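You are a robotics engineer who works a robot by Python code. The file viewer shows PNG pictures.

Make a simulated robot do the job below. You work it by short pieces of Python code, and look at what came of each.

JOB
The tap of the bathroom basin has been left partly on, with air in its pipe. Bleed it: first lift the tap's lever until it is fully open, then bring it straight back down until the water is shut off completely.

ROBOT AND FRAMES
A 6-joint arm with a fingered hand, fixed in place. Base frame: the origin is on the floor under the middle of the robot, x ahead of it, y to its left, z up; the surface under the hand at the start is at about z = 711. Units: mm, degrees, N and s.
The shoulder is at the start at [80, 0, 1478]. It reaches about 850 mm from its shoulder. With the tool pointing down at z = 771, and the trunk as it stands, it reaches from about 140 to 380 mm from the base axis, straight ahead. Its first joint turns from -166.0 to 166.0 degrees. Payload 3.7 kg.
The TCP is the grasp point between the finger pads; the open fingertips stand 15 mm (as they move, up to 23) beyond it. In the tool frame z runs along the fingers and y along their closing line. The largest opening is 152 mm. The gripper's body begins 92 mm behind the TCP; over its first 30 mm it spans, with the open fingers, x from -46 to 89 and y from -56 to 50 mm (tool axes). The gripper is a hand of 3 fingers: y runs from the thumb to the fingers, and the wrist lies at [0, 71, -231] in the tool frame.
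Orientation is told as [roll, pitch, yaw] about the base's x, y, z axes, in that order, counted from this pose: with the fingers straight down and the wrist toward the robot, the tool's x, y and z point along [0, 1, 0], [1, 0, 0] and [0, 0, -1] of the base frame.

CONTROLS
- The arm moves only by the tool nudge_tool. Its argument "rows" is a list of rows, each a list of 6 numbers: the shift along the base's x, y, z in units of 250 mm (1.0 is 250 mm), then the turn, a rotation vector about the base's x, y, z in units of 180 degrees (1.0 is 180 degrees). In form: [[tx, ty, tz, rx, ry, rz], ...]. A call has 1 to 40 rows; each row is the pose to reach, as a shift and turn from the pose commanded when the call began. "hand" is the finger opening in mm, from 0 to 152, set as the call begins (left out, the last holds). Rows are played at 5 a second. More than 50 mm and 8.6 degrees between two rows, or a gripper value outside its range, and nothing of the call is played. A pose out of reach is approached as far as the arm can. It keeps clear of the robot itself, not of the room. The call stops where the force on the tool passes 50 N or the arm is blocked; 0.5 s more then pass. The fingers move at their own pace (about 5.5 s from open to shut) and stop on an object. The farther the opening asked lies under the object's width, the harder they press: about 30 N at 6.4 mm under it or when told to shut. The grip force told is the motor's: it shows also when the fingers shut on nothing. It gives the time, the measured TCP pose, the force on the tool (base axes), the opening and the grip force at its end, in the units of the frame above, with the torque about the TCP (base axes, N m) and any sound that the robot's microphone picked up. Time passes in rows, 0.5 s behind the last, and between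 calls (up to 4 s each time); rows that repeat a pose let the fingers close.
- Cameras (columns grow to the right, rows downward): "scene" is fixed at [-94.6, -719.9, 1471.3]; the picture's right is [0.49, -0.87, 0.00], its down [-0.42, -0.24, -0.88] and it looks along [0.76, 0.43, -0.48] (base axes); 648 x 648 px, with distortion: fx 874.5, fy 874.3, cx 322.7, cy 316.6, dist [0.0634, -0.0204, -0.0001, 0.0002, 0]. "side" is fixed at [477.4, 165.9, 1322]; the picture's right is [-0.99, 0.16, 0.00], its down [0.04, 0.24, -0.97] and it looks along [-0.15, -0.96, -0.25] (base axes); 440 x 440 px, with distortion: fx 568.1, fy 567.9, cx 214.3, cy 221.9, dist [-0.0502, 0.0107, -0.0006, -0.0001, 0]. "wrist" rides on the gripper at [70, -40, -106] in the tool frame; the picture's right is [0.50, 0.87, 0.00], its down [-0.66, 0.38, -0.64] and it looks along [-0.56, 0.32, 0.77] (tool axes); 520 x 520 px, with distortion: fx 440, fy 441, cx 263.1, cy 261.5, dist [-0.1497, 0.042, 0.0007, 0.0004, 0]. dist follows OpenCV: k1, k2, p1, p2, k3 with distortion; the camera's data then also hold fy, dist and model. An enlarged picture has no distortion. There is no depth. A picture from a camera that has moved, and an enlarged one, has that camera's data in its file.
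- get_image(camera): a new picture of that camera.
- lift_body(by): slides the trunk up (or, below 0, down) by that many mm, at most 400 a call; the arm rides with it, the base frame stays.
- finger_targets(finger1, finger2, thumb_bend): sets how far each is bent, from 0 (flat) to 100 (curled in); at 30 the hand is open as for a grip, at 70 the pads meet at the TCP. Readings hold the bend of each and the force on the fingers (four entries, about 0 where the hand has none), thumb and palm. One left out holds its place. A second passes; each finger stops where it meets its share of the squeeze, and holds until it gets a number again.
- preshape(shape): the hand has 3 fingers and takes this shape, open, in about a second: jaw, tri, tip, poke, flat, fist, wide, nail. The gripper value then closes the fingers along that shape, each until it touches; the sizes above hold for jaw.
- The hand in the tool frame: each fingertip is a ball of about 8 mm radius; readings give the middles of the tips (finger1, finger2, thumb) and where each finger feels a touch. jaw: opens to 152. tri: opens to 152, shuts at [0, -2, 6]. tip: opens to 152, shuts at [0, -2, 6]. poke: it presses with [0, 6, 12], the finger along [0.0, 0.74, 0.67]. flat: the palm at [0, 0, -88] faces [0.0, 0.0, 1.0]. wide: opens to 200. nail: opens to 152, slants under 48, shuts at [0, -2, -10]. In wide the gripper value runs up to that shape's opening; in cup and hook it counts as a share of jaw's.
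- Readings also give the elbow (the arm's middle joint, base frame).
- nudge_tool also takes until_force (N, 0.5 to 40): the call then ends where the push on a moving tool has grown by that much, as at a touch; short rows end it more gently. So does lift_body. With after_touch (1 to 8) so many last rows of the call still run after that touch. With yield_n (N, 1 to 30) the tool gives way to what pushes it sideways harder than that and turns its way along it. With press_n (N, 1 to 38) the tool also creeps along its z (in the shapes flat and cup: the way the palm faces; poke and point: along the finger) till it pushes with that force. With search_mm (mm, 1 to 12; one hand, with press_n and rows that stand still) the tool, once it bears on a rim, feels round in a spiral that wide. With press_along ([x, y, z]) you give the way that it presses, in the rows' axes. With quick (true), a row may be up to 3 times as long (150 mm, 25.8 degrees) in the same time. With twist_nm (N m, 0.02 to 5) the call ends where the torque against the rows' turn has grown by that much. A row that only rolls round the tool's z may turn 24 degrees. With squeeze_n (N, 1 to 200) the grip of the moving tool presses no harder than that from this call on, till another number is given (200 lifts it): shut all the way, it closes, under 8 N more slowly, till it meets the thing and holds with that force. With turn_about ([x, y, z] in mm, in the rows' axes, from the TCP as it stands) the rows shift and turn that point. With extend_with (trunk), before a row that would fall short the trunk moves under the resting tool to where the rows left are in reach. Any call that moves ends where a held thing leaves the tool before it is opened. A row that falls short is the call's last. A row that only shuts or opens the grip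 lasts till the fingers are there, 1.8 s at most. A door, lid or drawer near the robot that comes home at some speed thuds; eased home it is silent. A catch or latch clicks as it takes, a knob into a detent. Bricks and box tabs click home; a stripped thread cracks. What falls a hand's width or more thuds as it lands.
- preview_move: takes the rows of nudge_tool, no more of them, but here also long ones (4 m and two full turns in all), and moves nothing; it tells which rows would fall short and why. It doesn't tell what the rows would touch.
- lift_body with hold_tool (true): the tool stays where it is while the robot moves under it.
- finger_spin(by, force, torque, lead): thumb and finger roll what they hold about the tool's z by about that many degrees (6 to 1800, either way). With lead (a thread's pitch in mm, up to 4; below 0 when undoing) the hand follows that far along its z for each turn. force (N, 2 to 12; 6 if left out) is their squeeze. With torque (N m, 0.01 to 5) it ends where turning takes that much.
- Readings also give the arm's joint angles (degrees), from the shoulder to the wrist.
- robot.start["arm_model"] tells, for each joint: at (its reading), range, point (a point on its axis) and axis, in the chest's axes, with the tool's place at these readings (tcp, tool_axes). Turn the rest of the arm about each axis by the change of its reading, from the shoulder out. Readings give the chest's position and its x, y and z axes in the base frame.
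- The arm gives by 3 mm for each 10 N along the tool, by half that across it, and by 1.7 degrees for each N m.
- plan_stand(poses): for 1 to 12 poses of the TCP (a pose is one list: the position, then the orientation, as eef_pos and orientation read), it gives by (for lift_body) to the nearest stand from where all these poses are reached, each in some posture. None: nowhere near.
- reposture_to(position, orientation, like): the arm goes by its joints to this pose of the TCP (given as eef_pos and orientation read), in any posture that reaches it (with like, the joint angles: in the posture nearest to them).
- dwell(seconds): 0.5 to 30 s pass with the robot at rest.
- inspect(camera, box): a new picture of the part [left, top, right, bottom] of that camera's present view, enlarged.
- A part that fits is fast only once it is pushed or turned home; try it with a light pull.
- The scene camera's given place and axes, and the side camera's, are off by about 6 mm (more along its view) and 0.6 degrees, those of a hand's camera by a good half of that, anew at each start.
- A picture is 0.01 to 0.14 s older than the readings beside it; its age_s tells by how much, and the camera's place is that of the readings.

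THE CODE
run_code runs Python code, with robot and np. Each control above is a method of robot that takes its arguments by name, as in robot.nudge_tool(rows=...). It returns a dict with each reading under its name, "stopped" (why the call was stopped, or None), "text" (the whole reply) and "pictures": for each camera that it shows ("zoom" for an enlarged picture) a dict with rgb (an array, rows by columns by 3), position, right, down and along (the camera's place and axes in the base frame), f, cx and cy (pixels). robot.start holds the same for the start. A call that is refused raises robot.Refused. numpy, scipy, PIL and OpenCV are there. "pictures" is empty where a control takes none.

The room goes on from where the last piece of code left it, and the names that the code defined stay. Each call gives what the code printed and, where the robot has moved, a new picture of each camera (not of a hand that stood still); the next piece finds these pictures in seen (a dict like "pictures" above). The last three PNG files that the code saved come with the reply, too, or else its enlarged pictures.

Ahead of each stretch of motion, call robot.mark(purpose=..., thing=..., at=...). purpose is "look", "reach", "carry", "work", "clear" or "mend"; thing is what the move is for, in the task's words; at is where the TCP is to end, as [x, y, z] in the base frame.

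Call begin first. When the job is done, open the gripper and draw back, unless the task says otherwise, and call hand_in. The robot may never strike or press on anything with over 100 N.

Request:
begin()

```text
The code runs in /workdir/runs/start0.
t: 0.0
eef_pos: [403.5, -442.5, 1126.0]
orientation: [0.0, 0.0, 0.0]
wrist_force: [-0.3, -0.4, -0.6]
moment: [0.0, -0.02, 0.04]
width: 152.1
finger_force: 0.1
shape: jaw
bend: [30.0, 30.0, 30.0]
finger forces: [0.0, 0.0, 0.1, 0.0, 0.0, 0.1]
fingertips: [[72.9, 43.0, 6.2], [-73.1, 42.1, 6.1], [0.4, -83.5, 5.5]]
joint angles: [48.3, 69.5, 0.0, 20.4, -32.0, -115.2, -55.6]
elbow: [301.3, -247.1, 1394.5]
trunk travel left (down, up): [-839.0, 1.0]
chest position: [0.0, -0.5, 1479.2]
chest axes: [[1.0, 0.0, 0.0], [0.0, 1.0, 0.0002], [0.0, -0.0002, 1.0]]
at 0 s; pictures: scene, wrist, side
```

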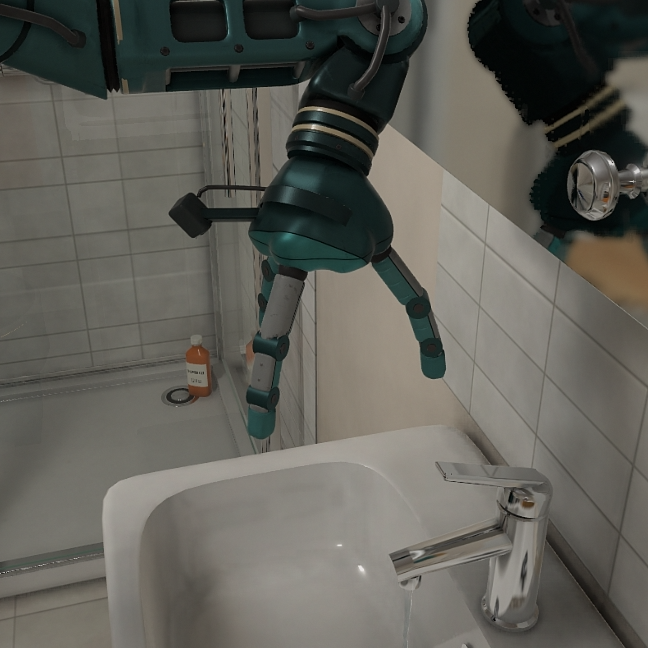

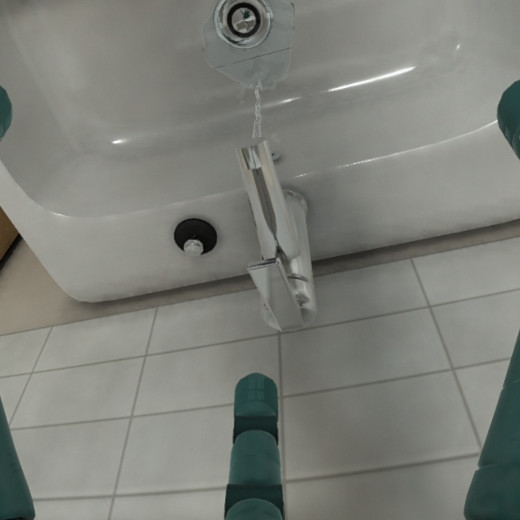

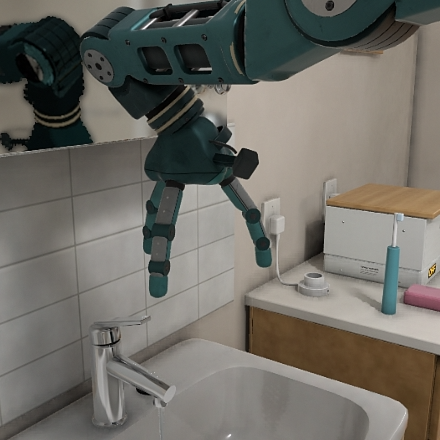

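```python
s=robot.start
for k,v in s.items():
    if k!='pictures': print(k, v)
for k,p in s['pictures'].items():
    print(k,{a:b for a,b in p.items() if a!='rgb'})
z1=robot.inspect(camera='scene',box=[370,430,590,650-2])
z2=robot.inspect(camera='side',box=[70,300,200,430])
z3=robot.inspect(camera='wrist',box=[170,130,380,340])
from PIL import Image
for n,z in (('z1',z1),('z2',z2),('z3',z3)):
    p=z['pictures']['zoom']; print({a:b for a,b in p.items() if a!='rgb'}, p['rgb'].shape)
    Image.fromarray(p['rgb']).save(n+'.png')
```

```text
stopped None
text t: 0.0
eef_pos: [403.5, -442.5, 1126.0]
orientation: [0.0, 0.0, 0.0]
wrist_force: [-0.3, -0.4, -0.6]
moment: [0.0, -0.02, 0.04]
width: 152.1
finger_force: 0.1
shape: jaw
bend: [30.0, 30.0, 30.0]
finger forces: [0.0, 0.0, 0.1, 0.0, 0.0, 0.1]
fingertips: [[72.9, 43.0, 6.2], [-73.1, 42.1, 6.1], [0.4, -83.5, 5.5]]
joint angles: [48.3, 69.5, 0.0, 20.4, -32.0, -115.2, -55.6]
elbow: [301.3, -247.1, 1394.5]
trunk travel left (down, up): [-839.0, 1.0]
chest position: [0.0, -0.5, 1479.2]
chest axes: [[1.0, 0.0, 0.0], [0.0, 1.0, 0.0002], [0.0, -0.0002, 1.0]]
t 0.0
eef_pos [403.5, -442.5, 1126.0]
orientation [0.0, 0.0, 0.0]
wrist_force [-0.3, -0.4, -0.6]
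moment [0.0, -0.02, 0.04]
width 152.1
finger_force 0.1
shape jaw
bend [30.0, 30.0, 30.0]
finger forces [0.0, 0.0, 0.1, 0.0, 0.0, 0.1]
fingertips [[72.9, 43.0, 6.2], [-73.1, 42.1, 6.1], [0.4, -83.5, 5.5]]
joint angles [48.3, 69.5, 0.0, 20.4, -32.0, -115.2, -55.6]
elbow [301.3, -247.1, 1394.5]
trunk travel left (down, up) [-839.0, 1.0]
chest position [0.0, -0.5, 1479.2]
chest axes [[1.0, 0.0, 0.0], [0.0, 1.0, 0.0002], [0.0, -0.0002, 1.0]]
arm_model {'at': [48.34, 69.46, 0.0, 20.39, -32.05, -115.17, -55.63], 'range': [[-164.0, 164.0], [-66.0, 124.0], [0.0, 0.0], [2.0, 147.0], [-164.0, 164.0], [-115.0, 55.0], [-172.0, 172.0]], 'point': [[80.0, 0.3, 98.3], [80.0, 0.2, 0.1], [143.7, -71.4, -35.9], [300.6, -247.7, -86.8], [356.2, -310.2, -122.1], [474.5, -443.2, -122.5], [429.5, -443.2, -176.2]], 'axis': [[0.0, -0.0002, -1.0], [-0.7471, -0.6647, 0.0001], [0.0, 0.0, 0.0], [-0.7471, -0.6647, 0.0001], [0.6647, -0.7471, -0.0025], [-0.6323, -0.5644, 0.5307], [-0.6428, -0.0001, -0.766]], 'slides': [False, False, False, False, False, False, False], 'tcp': [403.8, -443.2, -353.1], 'tool_axes': [[0.0, 1.0, -0.0002], [1.0, 0.0, 0.0], [0.0, -0.0002, -1.0]]}
scene {'position': array([ -94.6, -719.9, 1471.3]), 'right': array([ 0.493, -0.87 ,  0.   ]), 'down': array([-0.4198, -0.2379, -0.8759]), 'along': array([ 0.762 ,  0.4318, -0.4826]), 'f': 874.5, 'cx': 322.7, 'cy': 316.6, 'fy': 874.3, 'dist': array([ 0.0634, -0.0204, -0.0001,  0.0002,  0.    ]), 'model': 'radial', 'age_s': 0.043}
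wrist {'position': array([ 364. , -373.7, 1229.6]), 'right': array([8.661e-01, 4.998e-01, 1.000e-04]), 'down': array([ 0.382 , -0.6622,  0.6447]), 'along': array([ 0.3222, -0.5584, -0.7645]), 'f': 440.0, 'cx': 263.1, 'cy': 261.5, 'fy': 441.0, 'dist': array([-0.1497,  0.042 ,  0.0007,  0.0004,  0.    ]), 'model': 'radial', 'age_s': 0.037}
side {'position': array([ 477.4,  165.9, 1322. ]), 'right': array([-0.9879,  0.1551,  0.    ]), 'down': array([ 0.038 ,  0.2421, -0.9695]), 'along': array([-0.1503, -0.9578, -0.2451]), 'f': 568.1, 'cx': 214.3, 'cy': 221.9, 'fy': 567.9, 'dist': array([-0.0502,  0.0107, -0.0006, -0.0001,  0.    ]), 'model': 'radial', 'age_s': 0.051}
{'position': array([ -94.6, -719.9, 1471.3]), 'right': array([ 0.493, -0.87 ,  0.   ]), 'down': array([-0.4198, -0.2379, -0.8759]), 'along': array([ 0.762 ,  0.4318, -0.4826]), 'f': 2592.2, 'cx': -139.0, 'cy': -330.2, 'age_s': 0.07} (648, 648, 3)
{'position': array([ 477.4,  165.9, 1322. ]), 'right': array([-0.9879,  0.1551,  0.    ]), 'down': array([ 0.038 ,  0.2421, -0.9695]), 'along': array([-0.1503, -0.9578, -0.2451]), 'f': 1891.4, 'cx': 486.4, 'cy': -260.4, 'age_s': 0.051} (440, 440, 3)
{'position': array([ 364.1, -373.7, 1229.6]), 'right': array([8.662e-01, 4.997e-01, 1.000e-04]), 'down': array([ 0.382 , -0.6622,  0.6447]), 'along': array([ 0.3221, -0.5584, -0.7645]), 'f': 1065.0, 'cx': 230.0, 'cy': 326.5, 'age_s': 0.024} (520, 520, 3)
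at 4 s; pictures: z1.png, z2.png, z3.png
```

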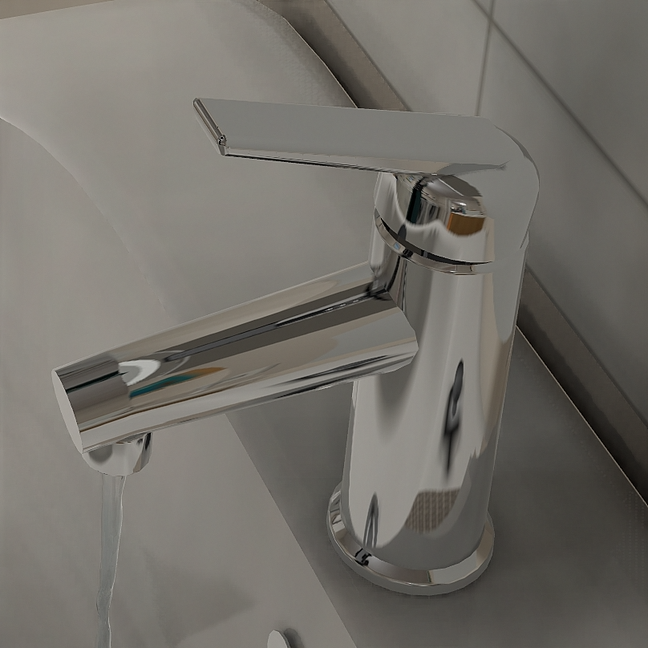

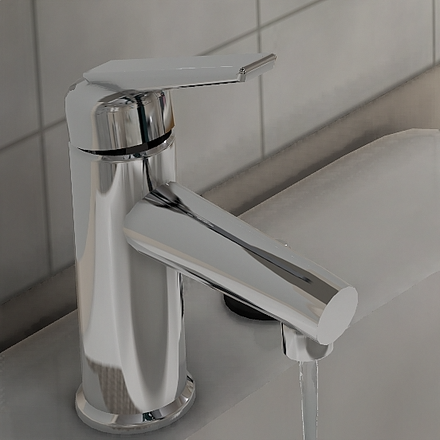

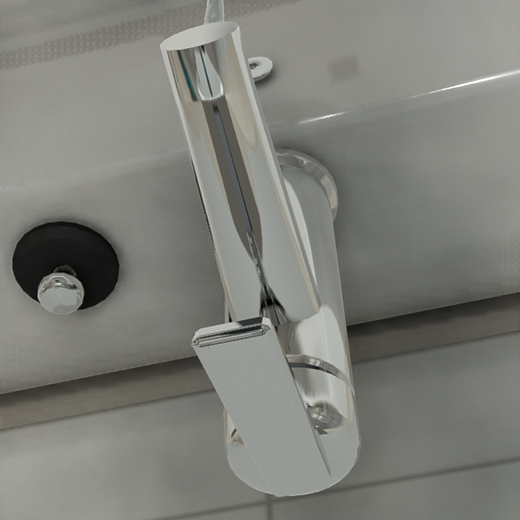

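```python
import cv2
def ray(p,u,v):
    if 'dist' in p:
        K=np.array([[p['f'],0,p['cx']],[0,p['fy'],p['cy']],[0,0,1]])
        x,y=cv2.undistortPoints(np.array([[[u,v]]],float),K,np.array(p['dist']))[0,0]
    else:
        x,y=(u-p['cx'])/p['f'],(v-p['cy'])/p['f']
    d=p['right']*x+p['down']*y+p['along']
    return np.array(p['position'],float),d/np.linalg.norm(d)
def tri(rs):
    A=np.zeros((3,3));b=np.zeros(3)
    for o,d in rs:
        M=np.eye(3)-np.outer(d,d);A+=M;b+=M@o
    X=np.linalg.solve(A,b)
    return X,[round(float(np.linalg.norm(np.cross(X-o,d))),1) for o,d in rs]
def proj(p,X):
    v=np.array(X,float)-p['position']
    c=np.array([v@p['right'],v@p['down'],v@p['along']])
    if 'dist' in p:
        K=np.array([[p['f'],0,p['cx']],[0,p['fy'],p['cy']],[0,0,1]])
        return cv2.projectPoints(c[None],np.zeros(3),np.zeros(3),K,np.array(p['dist']))[0][0,0]
    return np.array([p['cx']+p['f']*c[0]/c[2],p['cy']+p['f']*c[1]/c[2]])
P=[z['pictures']['zoom'] for z in (z1,z2,z3)]
np.set_printoptions(precision=1,suppress=True)
pts={'tip+x':[(197,102),(243,75),(270,323)],'tip-x':[(224,148),(273,59),(195,338)],
'spout end':[(66,410),(338,315),(199,36)],
'base':[(411,535),(135,398),None],
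'ring':[(450,228),(122,140),None],
'cap top':[(465,150),(118,85),(295,450)],
'aerator':[(116,462),(308,352),None]}
for k,v in pts.items():
    print(k,*tri([ray(p,*q) for p,q in zip(P,v) if q]))
    if v[2]:
        for i,j in ((0,1),(0,2),(1,2)): print('   ',i,j,*tri([ray(P[i],*v[i]),ray(P[j],*v[j])]))
# fingertips check
R0=np.array([[0,1,0],[1,0,0],[0,0,-1]],float).T
for f in s['fingertips']:
    X=np.array(s['eef_pos'])+R0@np.array(f)
    print(X,[proj(s['pictures'][c],X) for c in ('scene','side','wrist')])
a=robot.inspect(camera='scene',box=[230,240,460,470])
b=robot.inspect(camera='side',box=[130,160,290,320])
c=robot.inspect(camera='scene',box=[425,430,555,560])
for n,z in (('z1',a),('z2',b),('z3',c)):
    p=z['pictures']['zoom']; im=p['rgb'].copy()
    for f in s['fingertips']:
        X=np.array(s['eef_pos'])+R0@np.array(f)
        u=proj(p,X); r=8*p['f']/((X-p['position'])@p['along'])
        cv2.circle(im,(int(u[0]),int(u[1])),int(r),(255,0,0),1)
    Image.fromarray(im).save(n+'.png')
```

```text
tip+x [ 461.6 -519.3 1015.2] [6.2, 3.9, 3.8]
    0 1 [ 462.3 -516.7 1013.8] [4.6, 4.6]
    0 2 [ 457.8 -518.8 1017.1] [4.5, 4.5]
    1 2 [ 464.7 -526.1 1012.9] [0.7, 0.7]
tip-x [ 448.2 -533.8 1014.5] [6.9, 5.0, 4.1]
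    0 1 [ 449.5 -530.8 1012.9] [5.4, 5.4]
    0 2 [ 443.6 -533.  1016.7] [4.7, 4.7]
    1 2 [ 451.6 -542.6 1011.1] [1.5, 1.5]
spout end [ 427.2 -500.2  918.2] [7.1, 5.0, 3.2]
    0 1 [ 427.5 -497.8  917.6] [5.9, 5.9]
    0 2 [ 424.1 -499.6  918.9] [4.8, 4.8]
    1 2 [ 429.9 -504.7  917.2] [1.8, 1.8]
base [ 511.6 -583.1  833.2] [6.3, 6.3]
ring [ 512.2 -580.7  958.4] [5.5, 5.5]
cap top [ 512.4 -582.9  986.1] [4.7, 4.1, 3.5]
    0 1 [ 513.9 -580.7  984.9] [3.8, 3.8]
    0 2 [ 507.3 -581.9  989. ] [2.9, 2.9]
    1 2 [ 515.9 -591.7  982.2] [1.3, 1.3]
aerator [ 438.5 -510.6  893.9] [6.5, 6.5]
[ 446.5 -369.6 1119.8] [array([277.4, 313.5]), array([161.7, 287.1]), array([539.3, 103.6])]
[ 445.6 -515.6 1119.9] [array([438.6, 359. ]), array([154.7, 245.8]), array([262.5, 386.7])]
[ 320.  -442.1 1120.5] [array([268.8, 413.7]), array([267.3, 258.4]), array([-10.4, 103. ])]
at 8 s; pictures: z1.png, z2.png, z3.png
```

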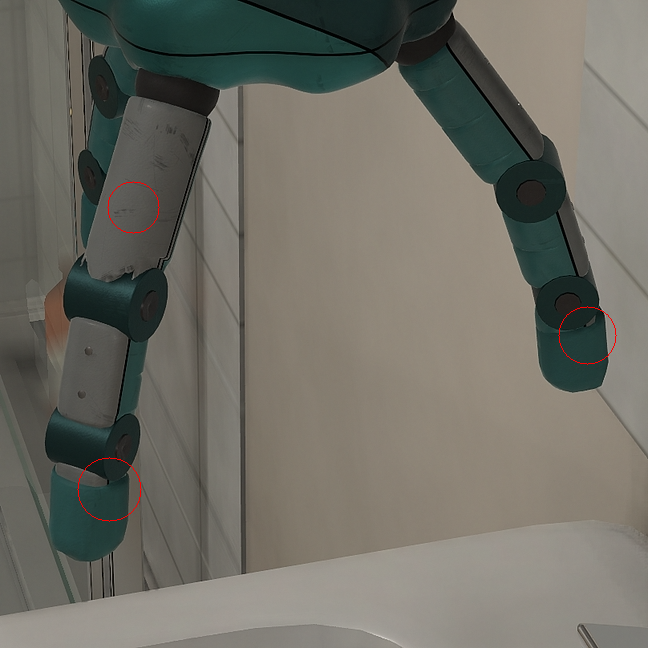

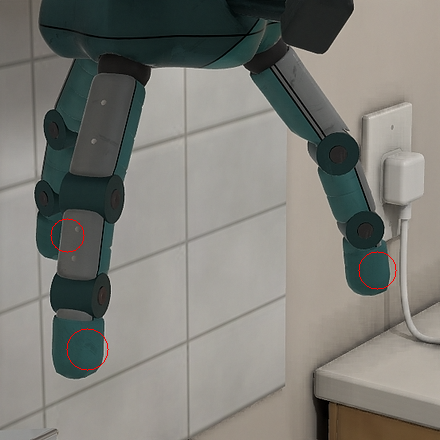

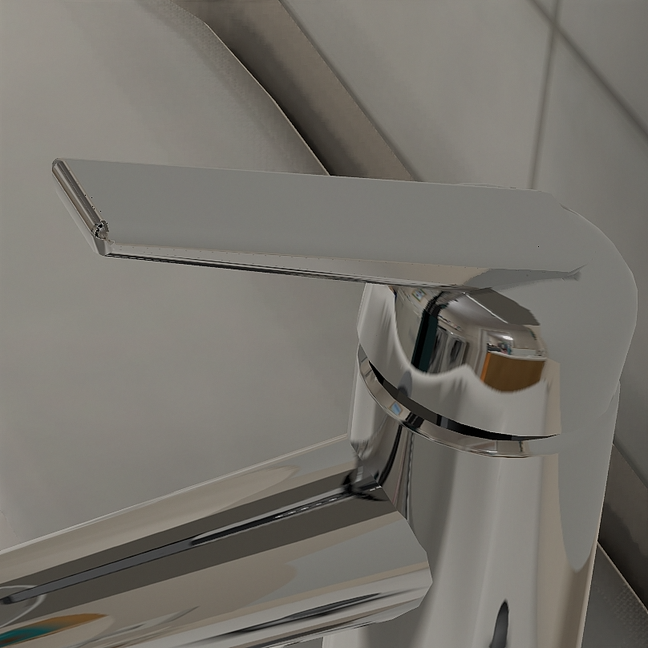

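```python
Za,Zb,Zc=[z['pictures']['zoom'] for z in (a,b,c)]
def zoom(cam,box,name=None,up=1):
    p=robot.inspect(camera=cam,box=box)['pictures']['zoom']
    if name:
        im=Image.fromarray(p['rgb'])
        if up!=1: im=im.resize((im.width*up,im.height*up),Image.LANCZOS)
        im.save(name)
    return p
Zd=zoom('wrist',[215,350,305,440],'z1.png')
Ze=zoom('side',[84,295,160,371],'z2.png',2)
Zf=zoom('wrist',[235,248,325,338],'z3.png',2)
```

```text
at 13 s; pictures: z1.png, z2.png, z3.png
```

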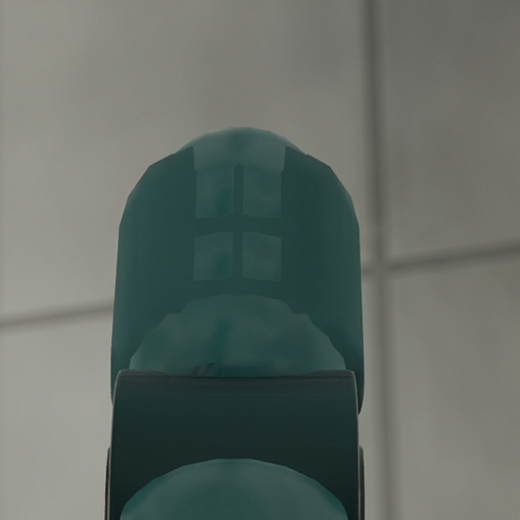

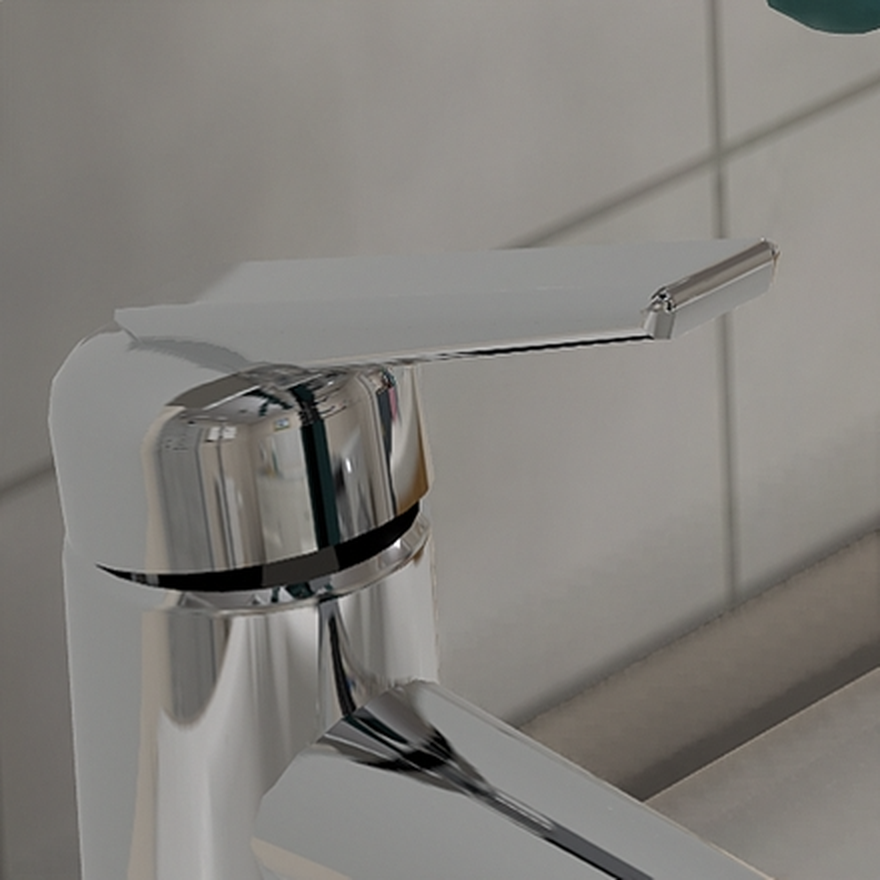

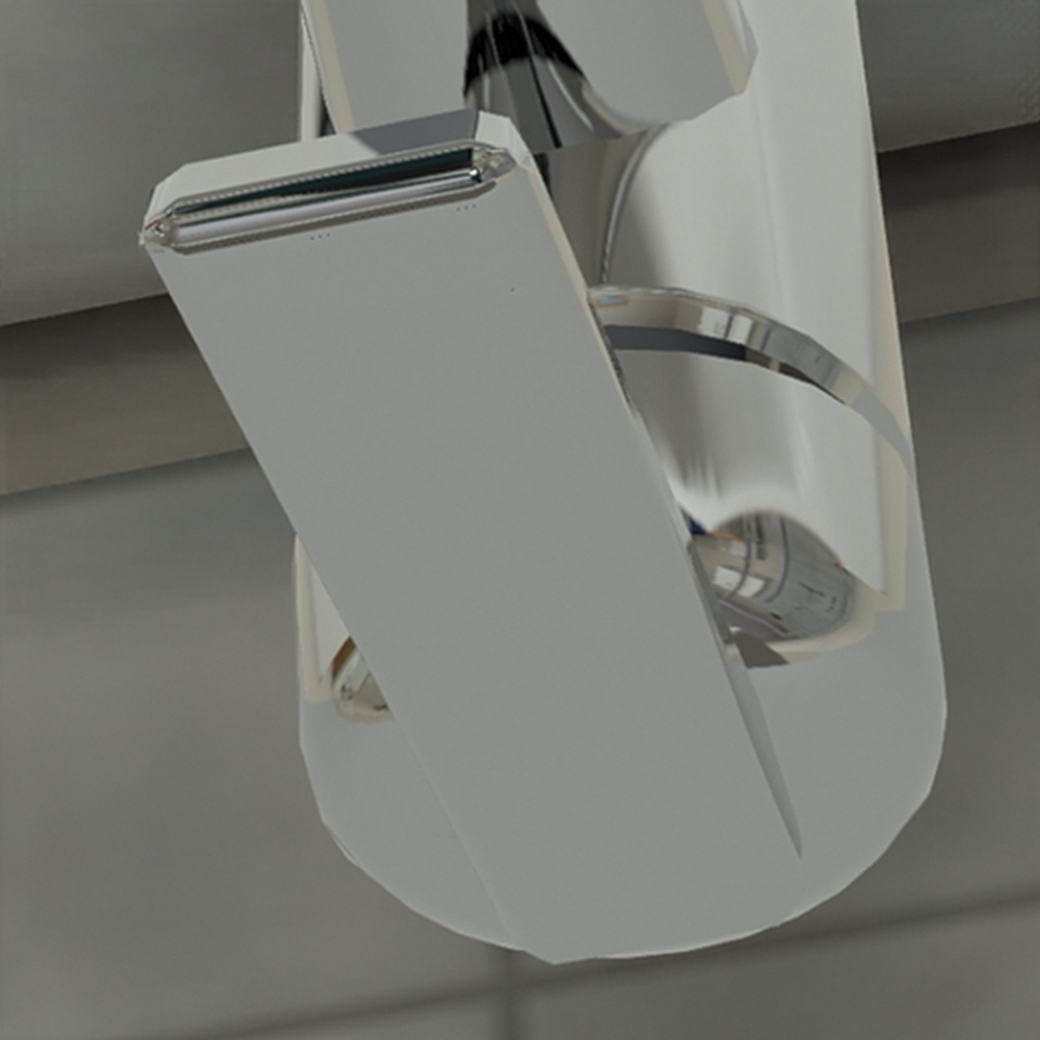

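```python
from scipy.optimize import least_squares
from scipy.spatial.transform import Rotation as Rot
def corr(p,e):
    # e: shift (cam axes), rotvec deg (cam axes)
    M=np.array([p['right'],p['down'],p['along']]).T
    q=dict(p); q['position']=p['position']+M@e[:3]
    M2=M@Rot.from_rotvec(np.radians(e[3:6])).as_matrix()
    q['right'],q['down'],q['along']=M2.T
    return q
ft=[np.array(s['eef_pos'])+R0@np.array(f) for f in s['fingertips']]
known=[(0,Za,(572,363),ft[1],5),(0,Za,(87,528),ft[2],5),
       (1,Zb,(78,358),ft[0],3),(1,Zb,(367,277),ft[2],3),
       (2,Zd,(238,226),ft[1],15)]
ties={'tip+x':[(0,Zc,(58,164),4),(1,Ze,(329,150),2),(2,Zf,(252,80),4)],
      'tip-x':[(0,Zc,(102,233),4),(1,Ze,(386,124),2),(2,Zf,(76,118),4)],
      'spout':[(0,P[0],(66,410),3),(1,P[1],(338,315),2),(2,P[2],(199,36),2)],
      'base':[(0,P[0],(411,535),6),(1,P[1],(135,398),5)],
      'ring':[(0,P[0],(450,228),6),(1,P[1],(122,140),5)],
      'back+x':[(1,Ze,(58,155),3),(2,Zf,(405,449),15)],
      'back-x':[(0,Zc,(583,268),10),(2,Zf,(277,482),10),(1,Ze,(123,131),4)]}
def solve(ties,known):
    names=list(ties)
    X0=[tri([ray(p,*u) for c,p,u,sg in ties[n]])[0] for n in names]
    sig=np.array([[3.5,3.5,6,.35,.35,.35]]*2+[[2,2,3,.2,.2,.2]])
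    def res(x):
        E=x[:18].reshape(3,6); r=list((E/sig).ravel())
        for c,p,u,X,sg in known: r+=list((proj(corr(p,E[c]),X)-u)/sg)
        for i,n in enumerate(names):
            for c,p,u,sg in ties[n]: r+=list((proj(corr(p,E[c]),x[18+3*i:21+3*i])-u)/sg)
        return np.array(r)
    o=least_squares(res,np.r_[np.zeros(18),np.ravel(X0)])
    C=np.linalg.inv(o.jac.T@o.jac); sd=np.sqrt(np.diag(C))
    E=o.x[:18].reshape(3,6)
    with np.printoptions(precision=2): print(E, 2*o.cost, len(o.fun)-len(o.x))
    out={}
    for i,n in enumerate(names):
        out[n]=o.x[18+3*i:21+3*i]; print(n,out[n],sd[18+3*i:21+3*i])
    print(o.fun)
    return E,out
E,X=solve(ties,known)
tip=(X['tip+x']+X['tip-x'])/2; back=(X['back+x']+X['back-x'])/2
for n,v in (('lever',tip-back),('tip-ring',tip-X['ring']),('spout',X['spout']-X['ring']),('w',X['tip+x']-X['tip-x'])):
    print(n,v,np.linalg.norm(v),np.degrees(np.arctan2(v[1],v[0])),np.degrees(np.arctan2(v[2],np.hypot(*v[:2]))))
```

```text
[[ 2.19 -3.51  3.82  0.39  0.25  0.01]
 [ 1.68 -1.22 -0.71  0.19  0.22  0.09]
 [ 2.36 -0.71  1.07  0.08  0.04 -0.01]] 14.311561056154378 25
tip+x [ 461.6 -518.4 1022.2] [0.9 1.1 1.1]
tip-x [ 448.1 -532.1 1022.1] [0.9 1.1 1.1]
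spout [ 428.  -498.5  925.5] [1.  1.2 1.6]
base [ 511.  -583.3  842.5] [2.3 2.3 2.9]
ring [ 511.  -581.8  966.5] [2.1 2.1 2.3]
back+x [ 525.4 -581.4  997.9] [1.5 3.8 2.3]
back-x [ 511.1 -595.1  997.5] [1.4 1.8 1.6]
[ 0.6 -1.   0.6  1.1  0.7  0.   0.5 -0.3 -0.1  0.5  0.6  0.3  1.2 -0.4
  0.4  0.4  0.2 -0.  -0.3  0.5  0.3 -1.  -0.3 -0.1  0.1  0.3  0.2 -0.1
 -0.2 -0.1  0.2  0.4  0.   0.5  0.2  0.7  0.4 -0.6  0.8 -0.2  0.1 -0.2
 -0.3  0.1 -0.4 -0.1  0.1 -0.1  0.2  0.1  0.  -0.1  0.1  0.1  0.1  0.1
  0.1  0.2 -0.  -0.7 -1.3 -0.9 -0.7 -0.2]
lever [-63.4  63.   24.4] 92.65383029876223 135.1779120588717 15.277036361586548
tip-ring [-56.2  56.5  55.6] 97.17571956357851 134.82438332654664 34.91077551490177
spout [-83.   83.3 -41. ] 124.53713379055827 134.8973027032916 -19.21643708324736
w [13.6 13.7  0.1] 19.26956373103304 45.29233601571858 0.24859549540830791
at 13 s; pictures: none, as the robot has not moved
```

```python
u=np.array([-1,1,0])/np.sqrt(2); w=np.array([1,1,0])/np.sqrt(2); ez=np.array([0,0,1.])
AX=np.array([511.3,-581.8,0])
def loc(X): X=np.array(X)-AX; return np.array([X@u,X@w,X[2]])
def glob(r,l,z): return AX+r*u+l*w+z*ez
def onplane(p,uv,l=0):
    o,d=ray(p,*uv); t=(l-(o-AX)@w)/(d@w); return loc(o+t*d)
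for n in X: print(n,loc(X[n]))
pc=corr(Zc,E[0]); pe=corr(Ze,E[1]); p0=corr(P[0],E[0])
print('tip bottom',onplane(pc,(103,255),-10),onplane(pe,(330,169),10),'top',onplane(pe,(328,146),10))
print('bottom mid',onplane(pc,(370,286),-11),onplane(pe,(205,182),11))
print('spout top',onplane(p0,(372,290)),onplane(p0,(60,378)))
def Rtool(pitch): return Rot.from_euler('xyz',[0,-(90-pitch),-45],degrees=True)
def pose(p,R): return list(map(float,p))+list(map(float,R.as_euler('xyz',degrees=True)))
PIV=glob(0,0,972)
G=glob(69,0,1016.5); sl=15
def arc(a,G=G):
    Q=Rot.from_rotvec(np.radians(a)*w)
    return PIV+Q.apply(G-PIV),Q*Rtool(sl)
for a_ in (-8,0,15,30): print(a_,loc(arc(a_)[0]),pose(*arc(a_)))
print(robot.plan_stand(poses=[pose(*arc(a_)) for a_ in (-8,0,15,30)])['text'])
cur_p=np.array(s['eef_pos']); cur_R=Rot.identity()
def row(p,R,p0=None,R0_=None):
    p0=cur_p if p0 is None else p0; R0_=cur_R if R0_ is None else R0_
    return list(map(float,np.r_[(p-p0)/250,(R*R0_.inv()).as_rotvec()/np.pi]))
zt=Rtool(sl).apply([0,0,-1]); PRE=G-50*zt
print(zt,PRE)
print(robot.preview_move(rows=[row(PRE,Rtool(sl))]+[row(*arc(a_)) for a_ in (0,10,20,25,30,35,20,0,-8)])['text'])
```

```text
tip+x [  80.     9.7 1022.2]
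tip-x [  79.9   -9.6 1022.1]
spout [117.8   0.  925.5]
base [ -0.9  -1.3 842.5]
ring [  0.2  -0.2 966.5]
back+x [ -9.7  10.2 997.9]
back-x [ -9.2  -9.6 997.5]
tip bottom [  79.8  -10.  1018.4] [  80.2   10.  1017.9] top [  79.8   10.  1023.4]
bottom mid [  31.3  -11.  1002.1] [  41.1   11.  1004.7]
spout top [ 23.3  -0.  947.9] [120.2  -0.  938.2]
-8 [  74.5    0.  1006.5] [458.60520077120356, -529.1052007712035, 1006.4639850927554, 1.2722218725854067e-14, -83.0, -45.00000000000002]
0 [  69.     0.  1016.5] [462.50963209812824, -533.0096320981281, 1016.5, 0.0, -75.0, -45.00000000000001]
15 [  55.1    0.  1032.8] [472.31618880364067, -542.8161888036406, 1032.8422133819374, -6.3611093629270335e-15, -59.99999999999999, -44.999999999999986]
30 [  37.5    0.  1045. ] [484.7794278183909, -555.2794278183908, 1045.0381304684074, 3.1805546814635168e-15, -45.0, -45.0]
by: -200.0
[ 0.7 -0.7 -0.3] [ 428.4 -498.9 1029.4]
would fall short: row 1, 6, 7 (row 1: joint 5 at its end (1 is at the shoulder); short by 112.0 mm and 85.0 degrees; another posture of the arm reaches the last pose; with extend_with the robot looks for a place from which the rows are in reach)
fingertips at the last pose, as now bent (base frame): [[518.0, -486.0, 1047.0], [415.0, -589.0, 1047.0], [456.0, -527.0, 922.0]]
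at 17 s; pictures: scene, wrist, side
```

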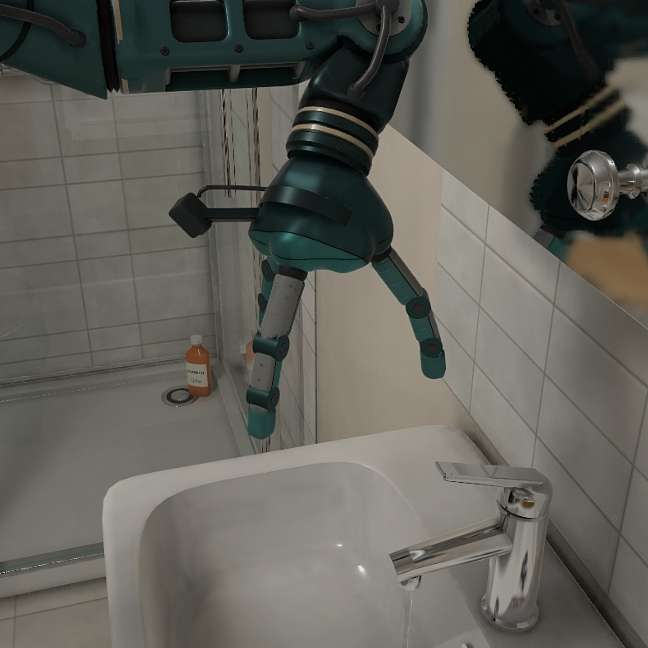

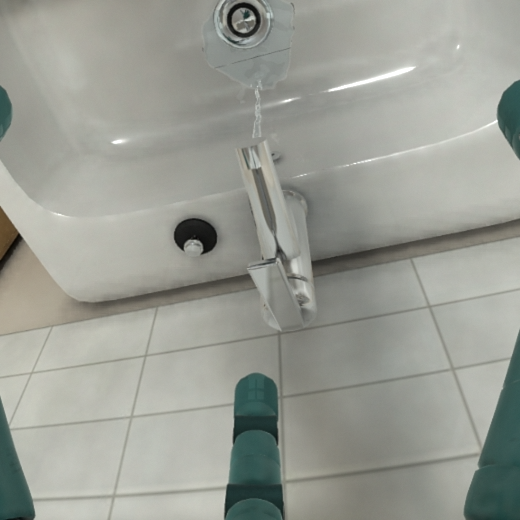

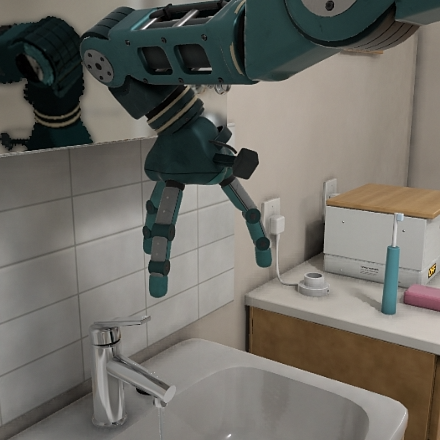

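```python
am=s['arm_model']; q0=np.array(am['at']); rng=np.array(am['range'])
def fk(q,ch=np.array([0,-0.5,1479.2])):
    R=Rot.identity(); t=np.zeros(3)
    for i in range(7):
        ax=np.array(am['axis'][i]); 
        if not ax.any(): continue
        pt=np.array(am['point'][i]); Q=Rot.from_rotvec(ax/np.linalg.norm(ax)*np.radians(q[i]-q0[i]))
        t=t+R.apply(pt-Q.apply(pt)); R=R*Q
    return R.apply(am['tcp'])+t+ch,R
idx=[0,1,3,4,5,6]
def ik(p,R,q,dz=0):
    def f(x):
        qq=np.zeros(7);qq[idx]=x
        pp,RR=fk(qq,np.array([0,-.5,1479.2+dz])); return np.r_[pp-p,(RR*R.inv()).as_rotvec()*300]
    lo=np.full(6,-400.);lo[2]=2
    o=least_squares(f,np.maximum(q[idx],lo+1),bounds=(lo,400)); qq=np.zeros(7);qq[idx]=o.x
    return qq,np.linalg.norm(o.fun)
for dz in (0,-100):
    q=q0.copy(); print('dz',dz)
    for t in np.linspace(0,1,11):
        p=cur_p+(PRE-cur_p-dz*ez)*t; R=Rot.from_rotvec(Rtool(sl).as_rotvec()*t)
        q,e=ik(p,R,q); print(round(t,2),q,round(e,1))
    for a_ in (-8,0,10,20,25,30,35):
        q,e=ik(*arc(a_),q,dz); print('arc',a_,q,round(e,1))
```

```text
dz 0
0.0 [  48.3   68.2    0.    23.2  -32.4 -116.5  -56.5] 0.0
0.1 [  50.1   58.8    0.    43.4  -29.2 -121.2  -56.4] 0.0
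0.2 [  51.8   52.8    0.    54.8  -24.3 -121.3  -52.7] 0.0
0.3 [  53.5   47.5    0.    63.5  -18.8 -119.4  -47.7] 0.0
0.4 [  55.2   42.5    0.    70.3  -13.4 -115.9  -42.4] 0.0
0.5 [  56.7   37.7    0.    75.5   -8.3 -110.7  -37.1] 0.0
0.6 [  58.    33.1    0.    79.2   -3.8 -103.9  -32.1] 0.0
0.7 [ 59.   28.7   0.   81.2   0.2 -95.5 -27.6] 0.0
0.8 [ 59.8  24.7   0.   81.5   3.7 -85.5 -23.6] 0.0
0.9 [ 60.1  21.4   0.   79.9   6.8 -74.2 -20.1] 0.0
1.0 [ 60.1  19.1   0.   76.2   9.8 -61.6 -17.1] 0.0
arc -8 [ 59.1  26.7   0.   52.   15.8 -37.7 -23.1] 0.0
arc 0 [ 58.5  29.1   0.   56.7   9.8 -52.  -17.1] 0.0
arc 10 [ 57.6  35.4   0.   55.2   5.8 -66.2 -13.7] 0.0
arc 20 [ 56.6  45.4   0.   44.2   3.1 -74.9 -12. ] 0.0
arc 25 [ 56.1  53.2   0.   31.5   2.  -74.9 -11.4] 0.0
arc 30 [ 55.6  62.9   0.   13.5   0.9 -70.7 -10.8] 8.3
arc 35 [ 55.1  64.3   0.   13.5  -0.1 -75.5  -9.9] 24.9
dz -100
0.0 [  48.3   68.2    0.    23.2  -32.4 -116.5  -56.5] 0.0
0.1 [  50.1   59.1    0.    44.9  -29.8 -122.7  -57.5] 0.0
0.2 [  51.8   53.8    0.    57.1  -25.1 -124.3  -54.3] 0.0
0.3 [  53.5   49.3    0.    66.6  -19.8 -124.   -49.6] 0.0
0.4 [  55.2   45.     0.    74.4  -14.3 -122.3  -44.2] 0.0
0.5 [  56.7   40.8    0.    80.8   -8.9 -119.1  -38.5] 0.0
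0.6 [  58.    36.7    0.    86.1   -4.  -114.4  -32.9] 0.0
0.7 [  59.    32.6    0.    90.1    0.2 -108.3  -27.5] 0.0
0.8 [  59.8   28.6    0.    92.9    3.7 -100.8  -22.6] 0.0
0.9 [ 60.1  24.9   0.   94.3   6.5 -92.  -18. ] 0.0
1.0 [ 60.1  21.5   0.   94.4   8.7 -81.9 -13.6] 0.0
arc -8 [ 59.1  24.1   0.   78.4  11.  -60.9 -15.8] 0.0
arc 0 [ 58.5  28.9   0.   79.    8.  -73.8 -13.3] 0.0
arc 10 [ 57.6  36.7   0.   74.7   5.3 -86.9 -11.7] 0.0
arc 20 [ 56.6  46.4   0.   63.9   3.  -95.6 -10.9] 0.0
arc 25 [ 56.1  52.3   0.   55.2   1.9 -97.7 -10.7] 0.0
arc 30 [ 55.6  59.7   0.   42.5   0.9 -97.2 -10.5] 0.0
arc 35 [ 55.2  73.8   0.   13.5  -0.  -87.  -10.1] 2.8
at 17 s; pictures: none, as the robot has not moved
```

```python
def sm(t): return t*t*(3-2*t)
obst=np.array([glob(r,l,1020-(80-r)*0.27) for r in np.arange(-10,81,5) for l in (-10,0,10)]+[glob(r,l,948-(r-23)*.1) for r in np.arange(23,122,5) for l in (-10,0,10)])
def handpts(p,R,wd):
    r=wd/2+8; pts=[]
    for d in ((.866,.5),(-.866,.5),(0,-1)):
        for rr,z in ((r,14),(r,0),(r,-15),(r+8,-40),(45,-92)):
            pts.append([d[0]*rr,d[1]*rr,z])
    pts.append([70,-40,-106])
    return p+R.apply((R0@np.array(pts).T).T)
N=24; OP=44
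def path(bul,bz,k):
    out=[]
    for i in range(1,N+1):
        t=sm(i/N)
        p=cur_p+(PRE-cur_p)*t+4*t*(1-t)*(-u*bul+ez*bz)
        out.append((p,Rot.from_rotvec(Rtool(sl).as_rotvec()*t**k)))
    return out
for bul,bz,k in ((0,0,1.5),(15,0,1.3),(20,0,1.2),(25,0,1.2),(25,5,1.2),(30,0,1.0),(35,10,1.0)):
    q=q0.copy(); m=[];c=[]
    pa=path(bul,bz,k)
    for i,(p,R) in enumerate(pa):
        q,e=ik(p,R,q); wd=max(OP,152-27*0.2*(i+1))
        hp=handpts(p,R,wd); c.append(np.linalg.norm(hp[:,None]-obst[None],axis=2).min()-13); m.append(q[5])
    print(bul,bz,k,'j5',round(min(m),1),'clear',np.array(c).round())
    print(robot.preview_move(rows=[row(*x) for x in pa])['text'].split('\n')[0])
```

```text
0 0 1.5 j5 -116.7 clear [80. 79. 78. 76. 73. 71. 68. 65. 62. 59. 55. 52. 48. 44. 41. 37. 33. 30.
 26. 23. 21. 20. 20. 20.]
would fall short: row 9 (row 9: joint 5 at its end (1 is at the shoulder); short by 5.0 mm and 4.0 degrees; another posture of the arm reaches the last pose; with extend_with the robot looks for a place from which the rows are in reach)
15 0 1.3 j5 -116.0 clear [80. 79. 78. 76. 74. 71. 69. 66. 63. 59. 56. 52. 48. 44. 39. 35. 31. 27.
 24. 21. 20. 20. 20. 20.]
every row is in reach
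20 0 1.2 j5 -116.0 clear [80. 79. 78. 76. 74. 72. 70. 67. 64. 60. 57. 53. 49. 44. 40. 35. 31. 27.
 23. 21. 20. 20. 20. 20.]
every row is in reach
25 0 1.2 j5 -115.9 clear [80. 79. 78. 76. 74. 72. 70. 67. 64. 61. 57. 53. 49. 44. 38. 33. 29. 26.
 23. 20. 19. 19. 20. 20.]
every row is in reach
25 5 1.2 j5 -115.9 clear [80. 80. 79. 78. 76. 75. 73. 71. 68. 65. 62. 58. 53. 45. 38. 32. 28. 26.
 24. 21. 20. 20. 20. 20.]
every row is in reach
30 0 1.0 j5 -116.9 clear [80. 80. 79. 78. 77. 75. 73. 70. 68. 64. 60. 53. 44. 37. 31. 27. 24. 23.
 22. 20. 19. 19. 20. 20.]
every row is in reach
35 10 1.0 j5 -116.7 clear [80. 81. 81. 81. 81. 80. 80. 78. 76. 73. 62. 51. 42. 34. 27. 23. 20. 19.
 19. 19. 20. 20. 20. 20.]
every row is in reach
at 21 s; pictures: scene, wrist, side
```

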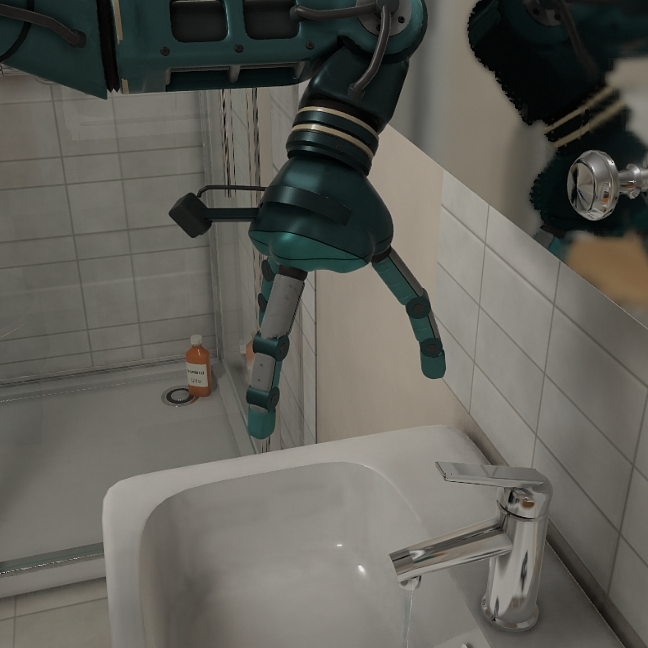

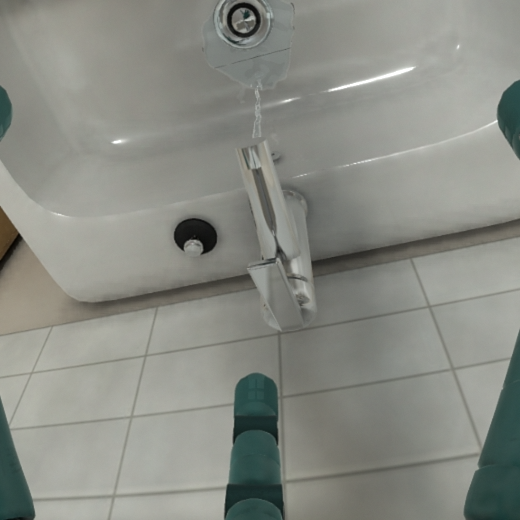

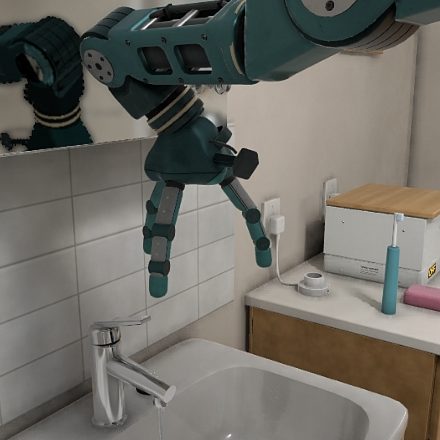

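```python
def go(poses,**kw):
    global cur_p,cur_R,last
    r=robot.nudge_tool(rows=[row(*x) for x in poses],**kw); last=r
    if r['stopped'] is None: cur_p,cur_R=poses[-1]
    else:
        cur_p=np.array(r['eef_pos']); cur_R=Rot.from_euler('xyz',r['orientation'],degrees=True)
    print(r['text']); print('loc',loc(r['eef_pos']))
    return r
robot.mark(purpose='reach',thing="the tap's lever",at=list(map(float,PRE)))
r=go(path(20,0,1.2),hand=40)
def around(cam,X,h):
    p=last['pictures'][cam] if cam in last['pictures'] else robot.get_image(camera=cam)['pictures'][cam]
    c=proj(p,X); n=p['rgb'].shape[0]
    c=np.clip(c,h,n-h); return [int(c[0]-h),int(c[1]-h),int(c[0]+h),int(c[1]+h)]
W2=zoom('wrist',around('wrist',G,70),'z1.png',2)
S2=zoom('scene',around('scene',tip+20*u,80),'z2.png')
D2=zoom('side',around('side',tip+10*u,55),'z3.png',2)
```

```text
t: 26.6
eef_pos: [429.4, -498.4, 1027.6]
orientation: [0.3, -75.0, -45.1]
wrist_force: [0.1, 0.2, 0.0]
moment: [-0.01, 0.01, -0.01]
width: 38.9
finger_force: 0.1
shape: jaw
bend: [60.0, 60.0, 59.0]
finger forces: [0.0, 0.1, 0.0, 0.1, 0.1, 0.0]
fingertips: [[24.4, 13.7, 7.1], [-23.6, 14.3, 6.2], [0.3, -29.8, 6.8]]
joint angles: [60.3, 19.2, 0.0, 76.1, 10.1, -61.7, -17.6]
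elbow: [150.6, -129.2, 1167.4]
joints allow a turn about the tool's z of: [180.0, -140.0]
trunk travel left (down, up): [-839.0, 1.0]
chest position: [0.1, -0.5, 1479.1]
chest axes: [[1.0, 0.0, -0.0001], [0.0, 1.0, 0.0002], [0.0001, -0.0002, 1.0]]
loc [ 116.9    1.1 1027.6]
at 27 s; pictures: scene, wrist, side, z1.png, z2.png, z3.png
```

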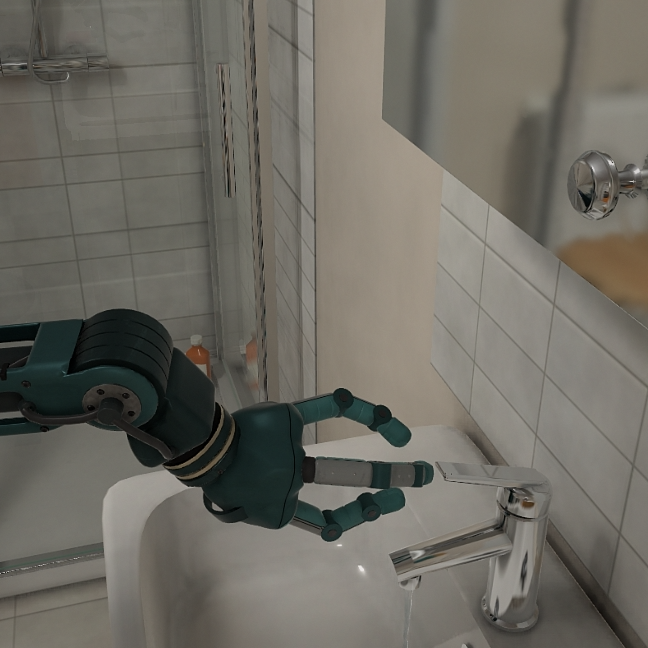

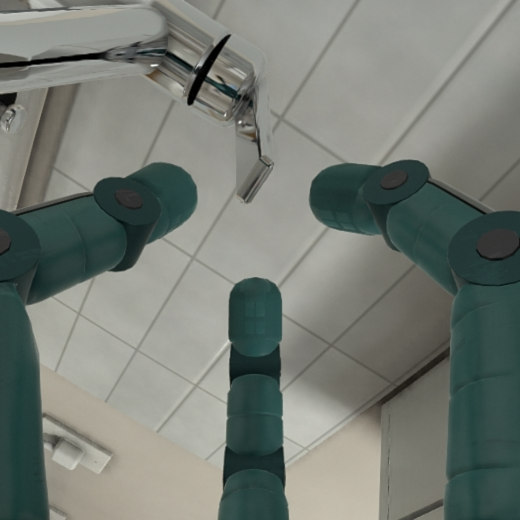

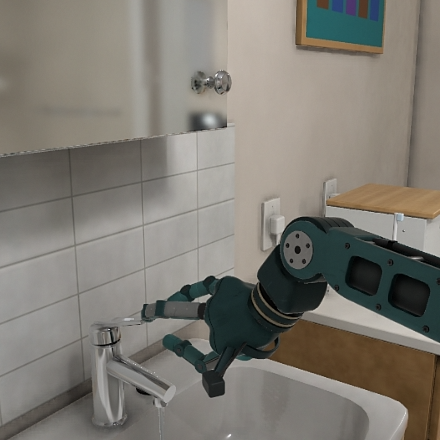

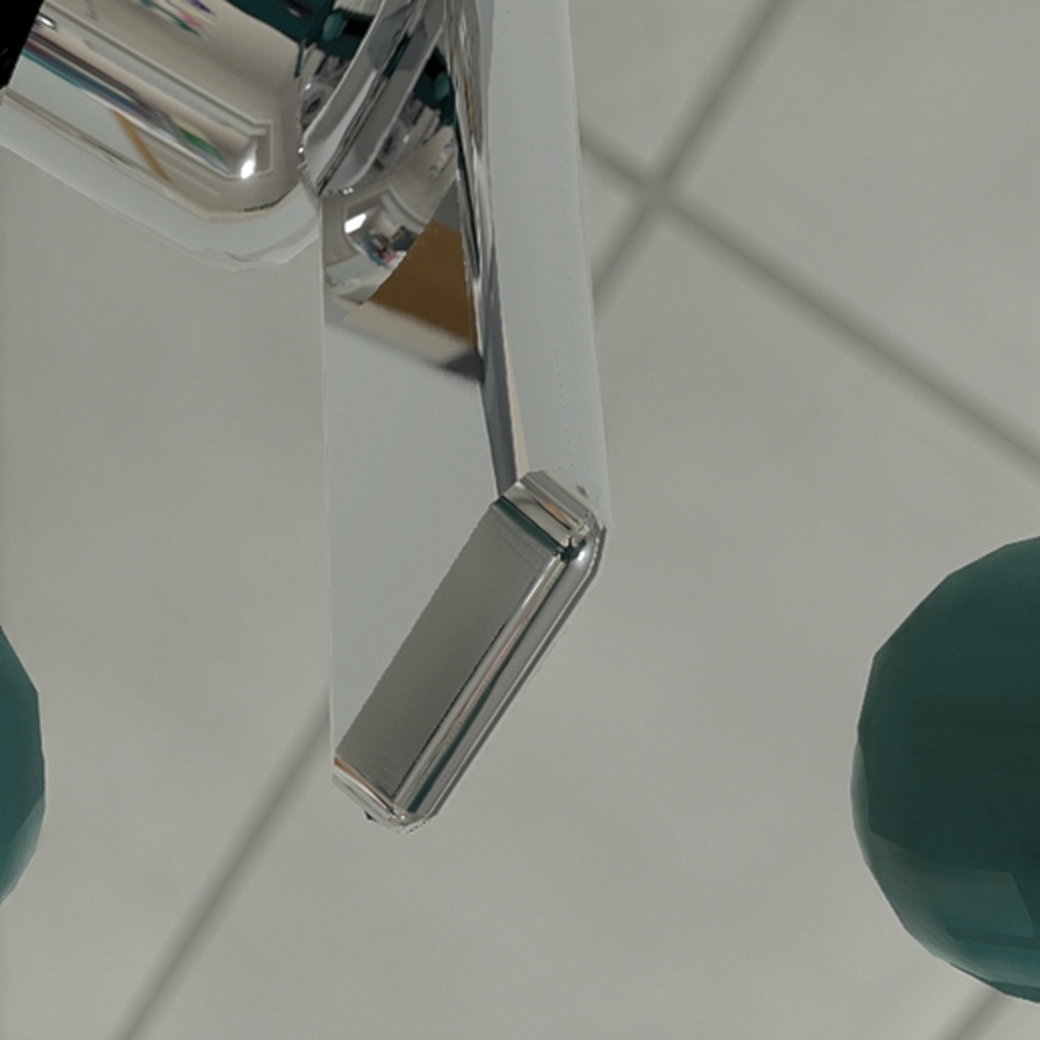

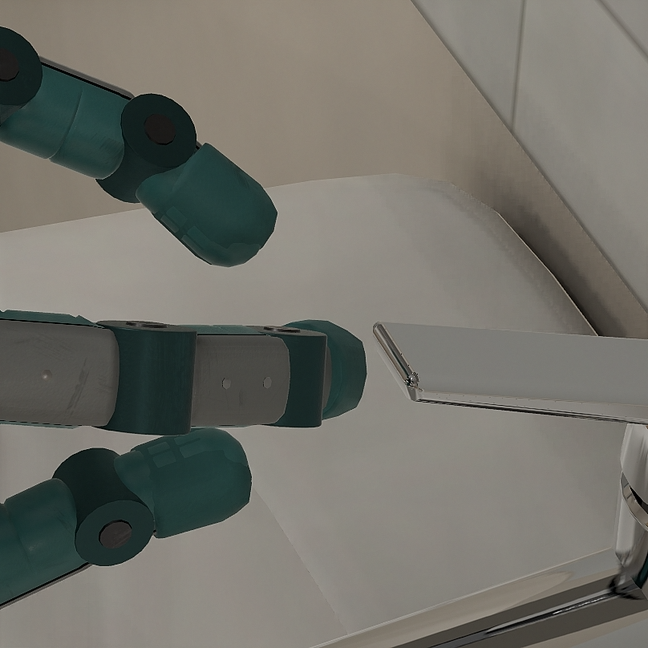

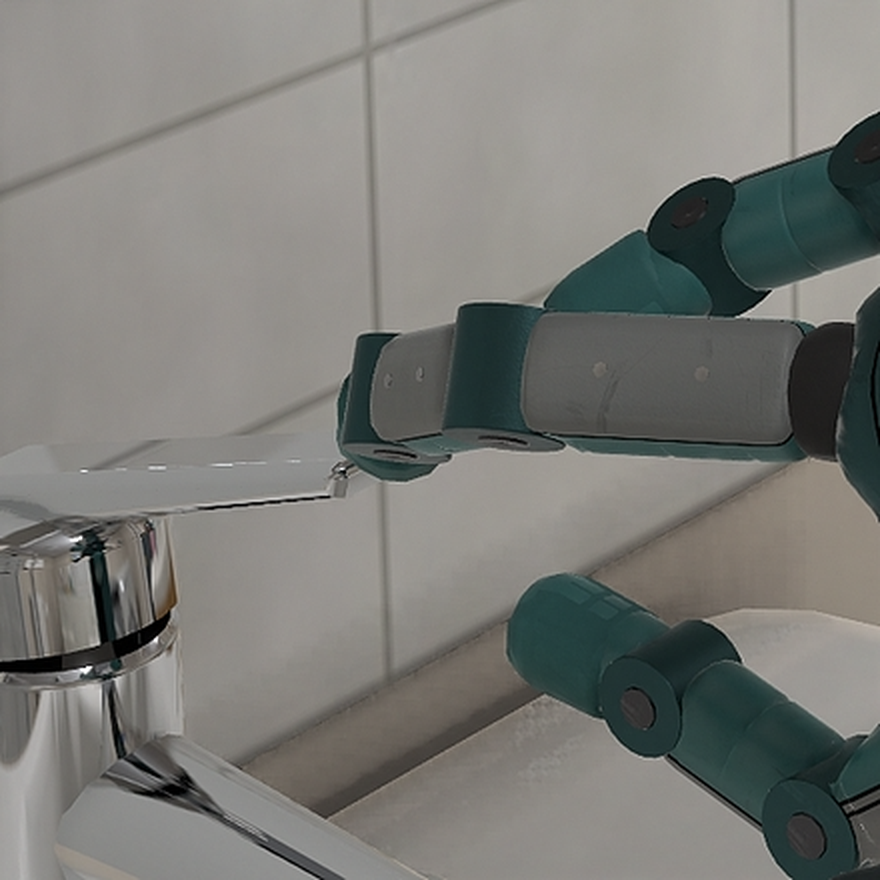

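```python
def tips(r):
    R=Rot.from_euler('xyz',r['orientation'],degrees=True)
    return [np.array(r['eef_pos'])+R.apply(R0@np.array(f)) for f in r['fingertips']]
f2=tips(r); Wp=r['pictures']['wrist']
ties2={k:list(v) for k,v in ties.items()}
ties2['tip+x'].append((2,W2,(294,264),4)); ties2['tip-x'].append((2,W2,(206,411),4))
known2=known+[(0,S2,(235,224),f2[0],6),(0,S2,(210,470),f2[2],6),(1,D2,(277,311),f2[2],4),
  (2,Wp,(338,195),f2[0],4),(2,Wp,(255.5,302),f2[1],3),(2,Wp,(169,191),f2[2],4)]
E2,X2=solve(ties2,known2)
for n in X2: print(n,loc(X2[n]))
print([loc(f) for f in f2])
im=cv2.resize(Wp['rgb'],None,fx=2,fy=2); p=corr(Wp,E2[2])
for F in f2:
    uu=proj(p,F)*2; rr=2*8*p['f']/((F-p['position'])@p['along'])
    cv2.circle(im,(int(uu[0]),int(uu[1])),int(rr),(255,0,0),1)
Image.fromarray(im).save('z1.png')
```

```text
Traceback (most recent call last):
  File "code9", line 4, in <module>
    f2=tips(r); Wp=r['pictures']['wrist']
                   ~~~~~~~~~~~~~^^^^^^^^^
KeyError: 'wrist'
at 27 s; pictures: none, as the robot has not moved
```

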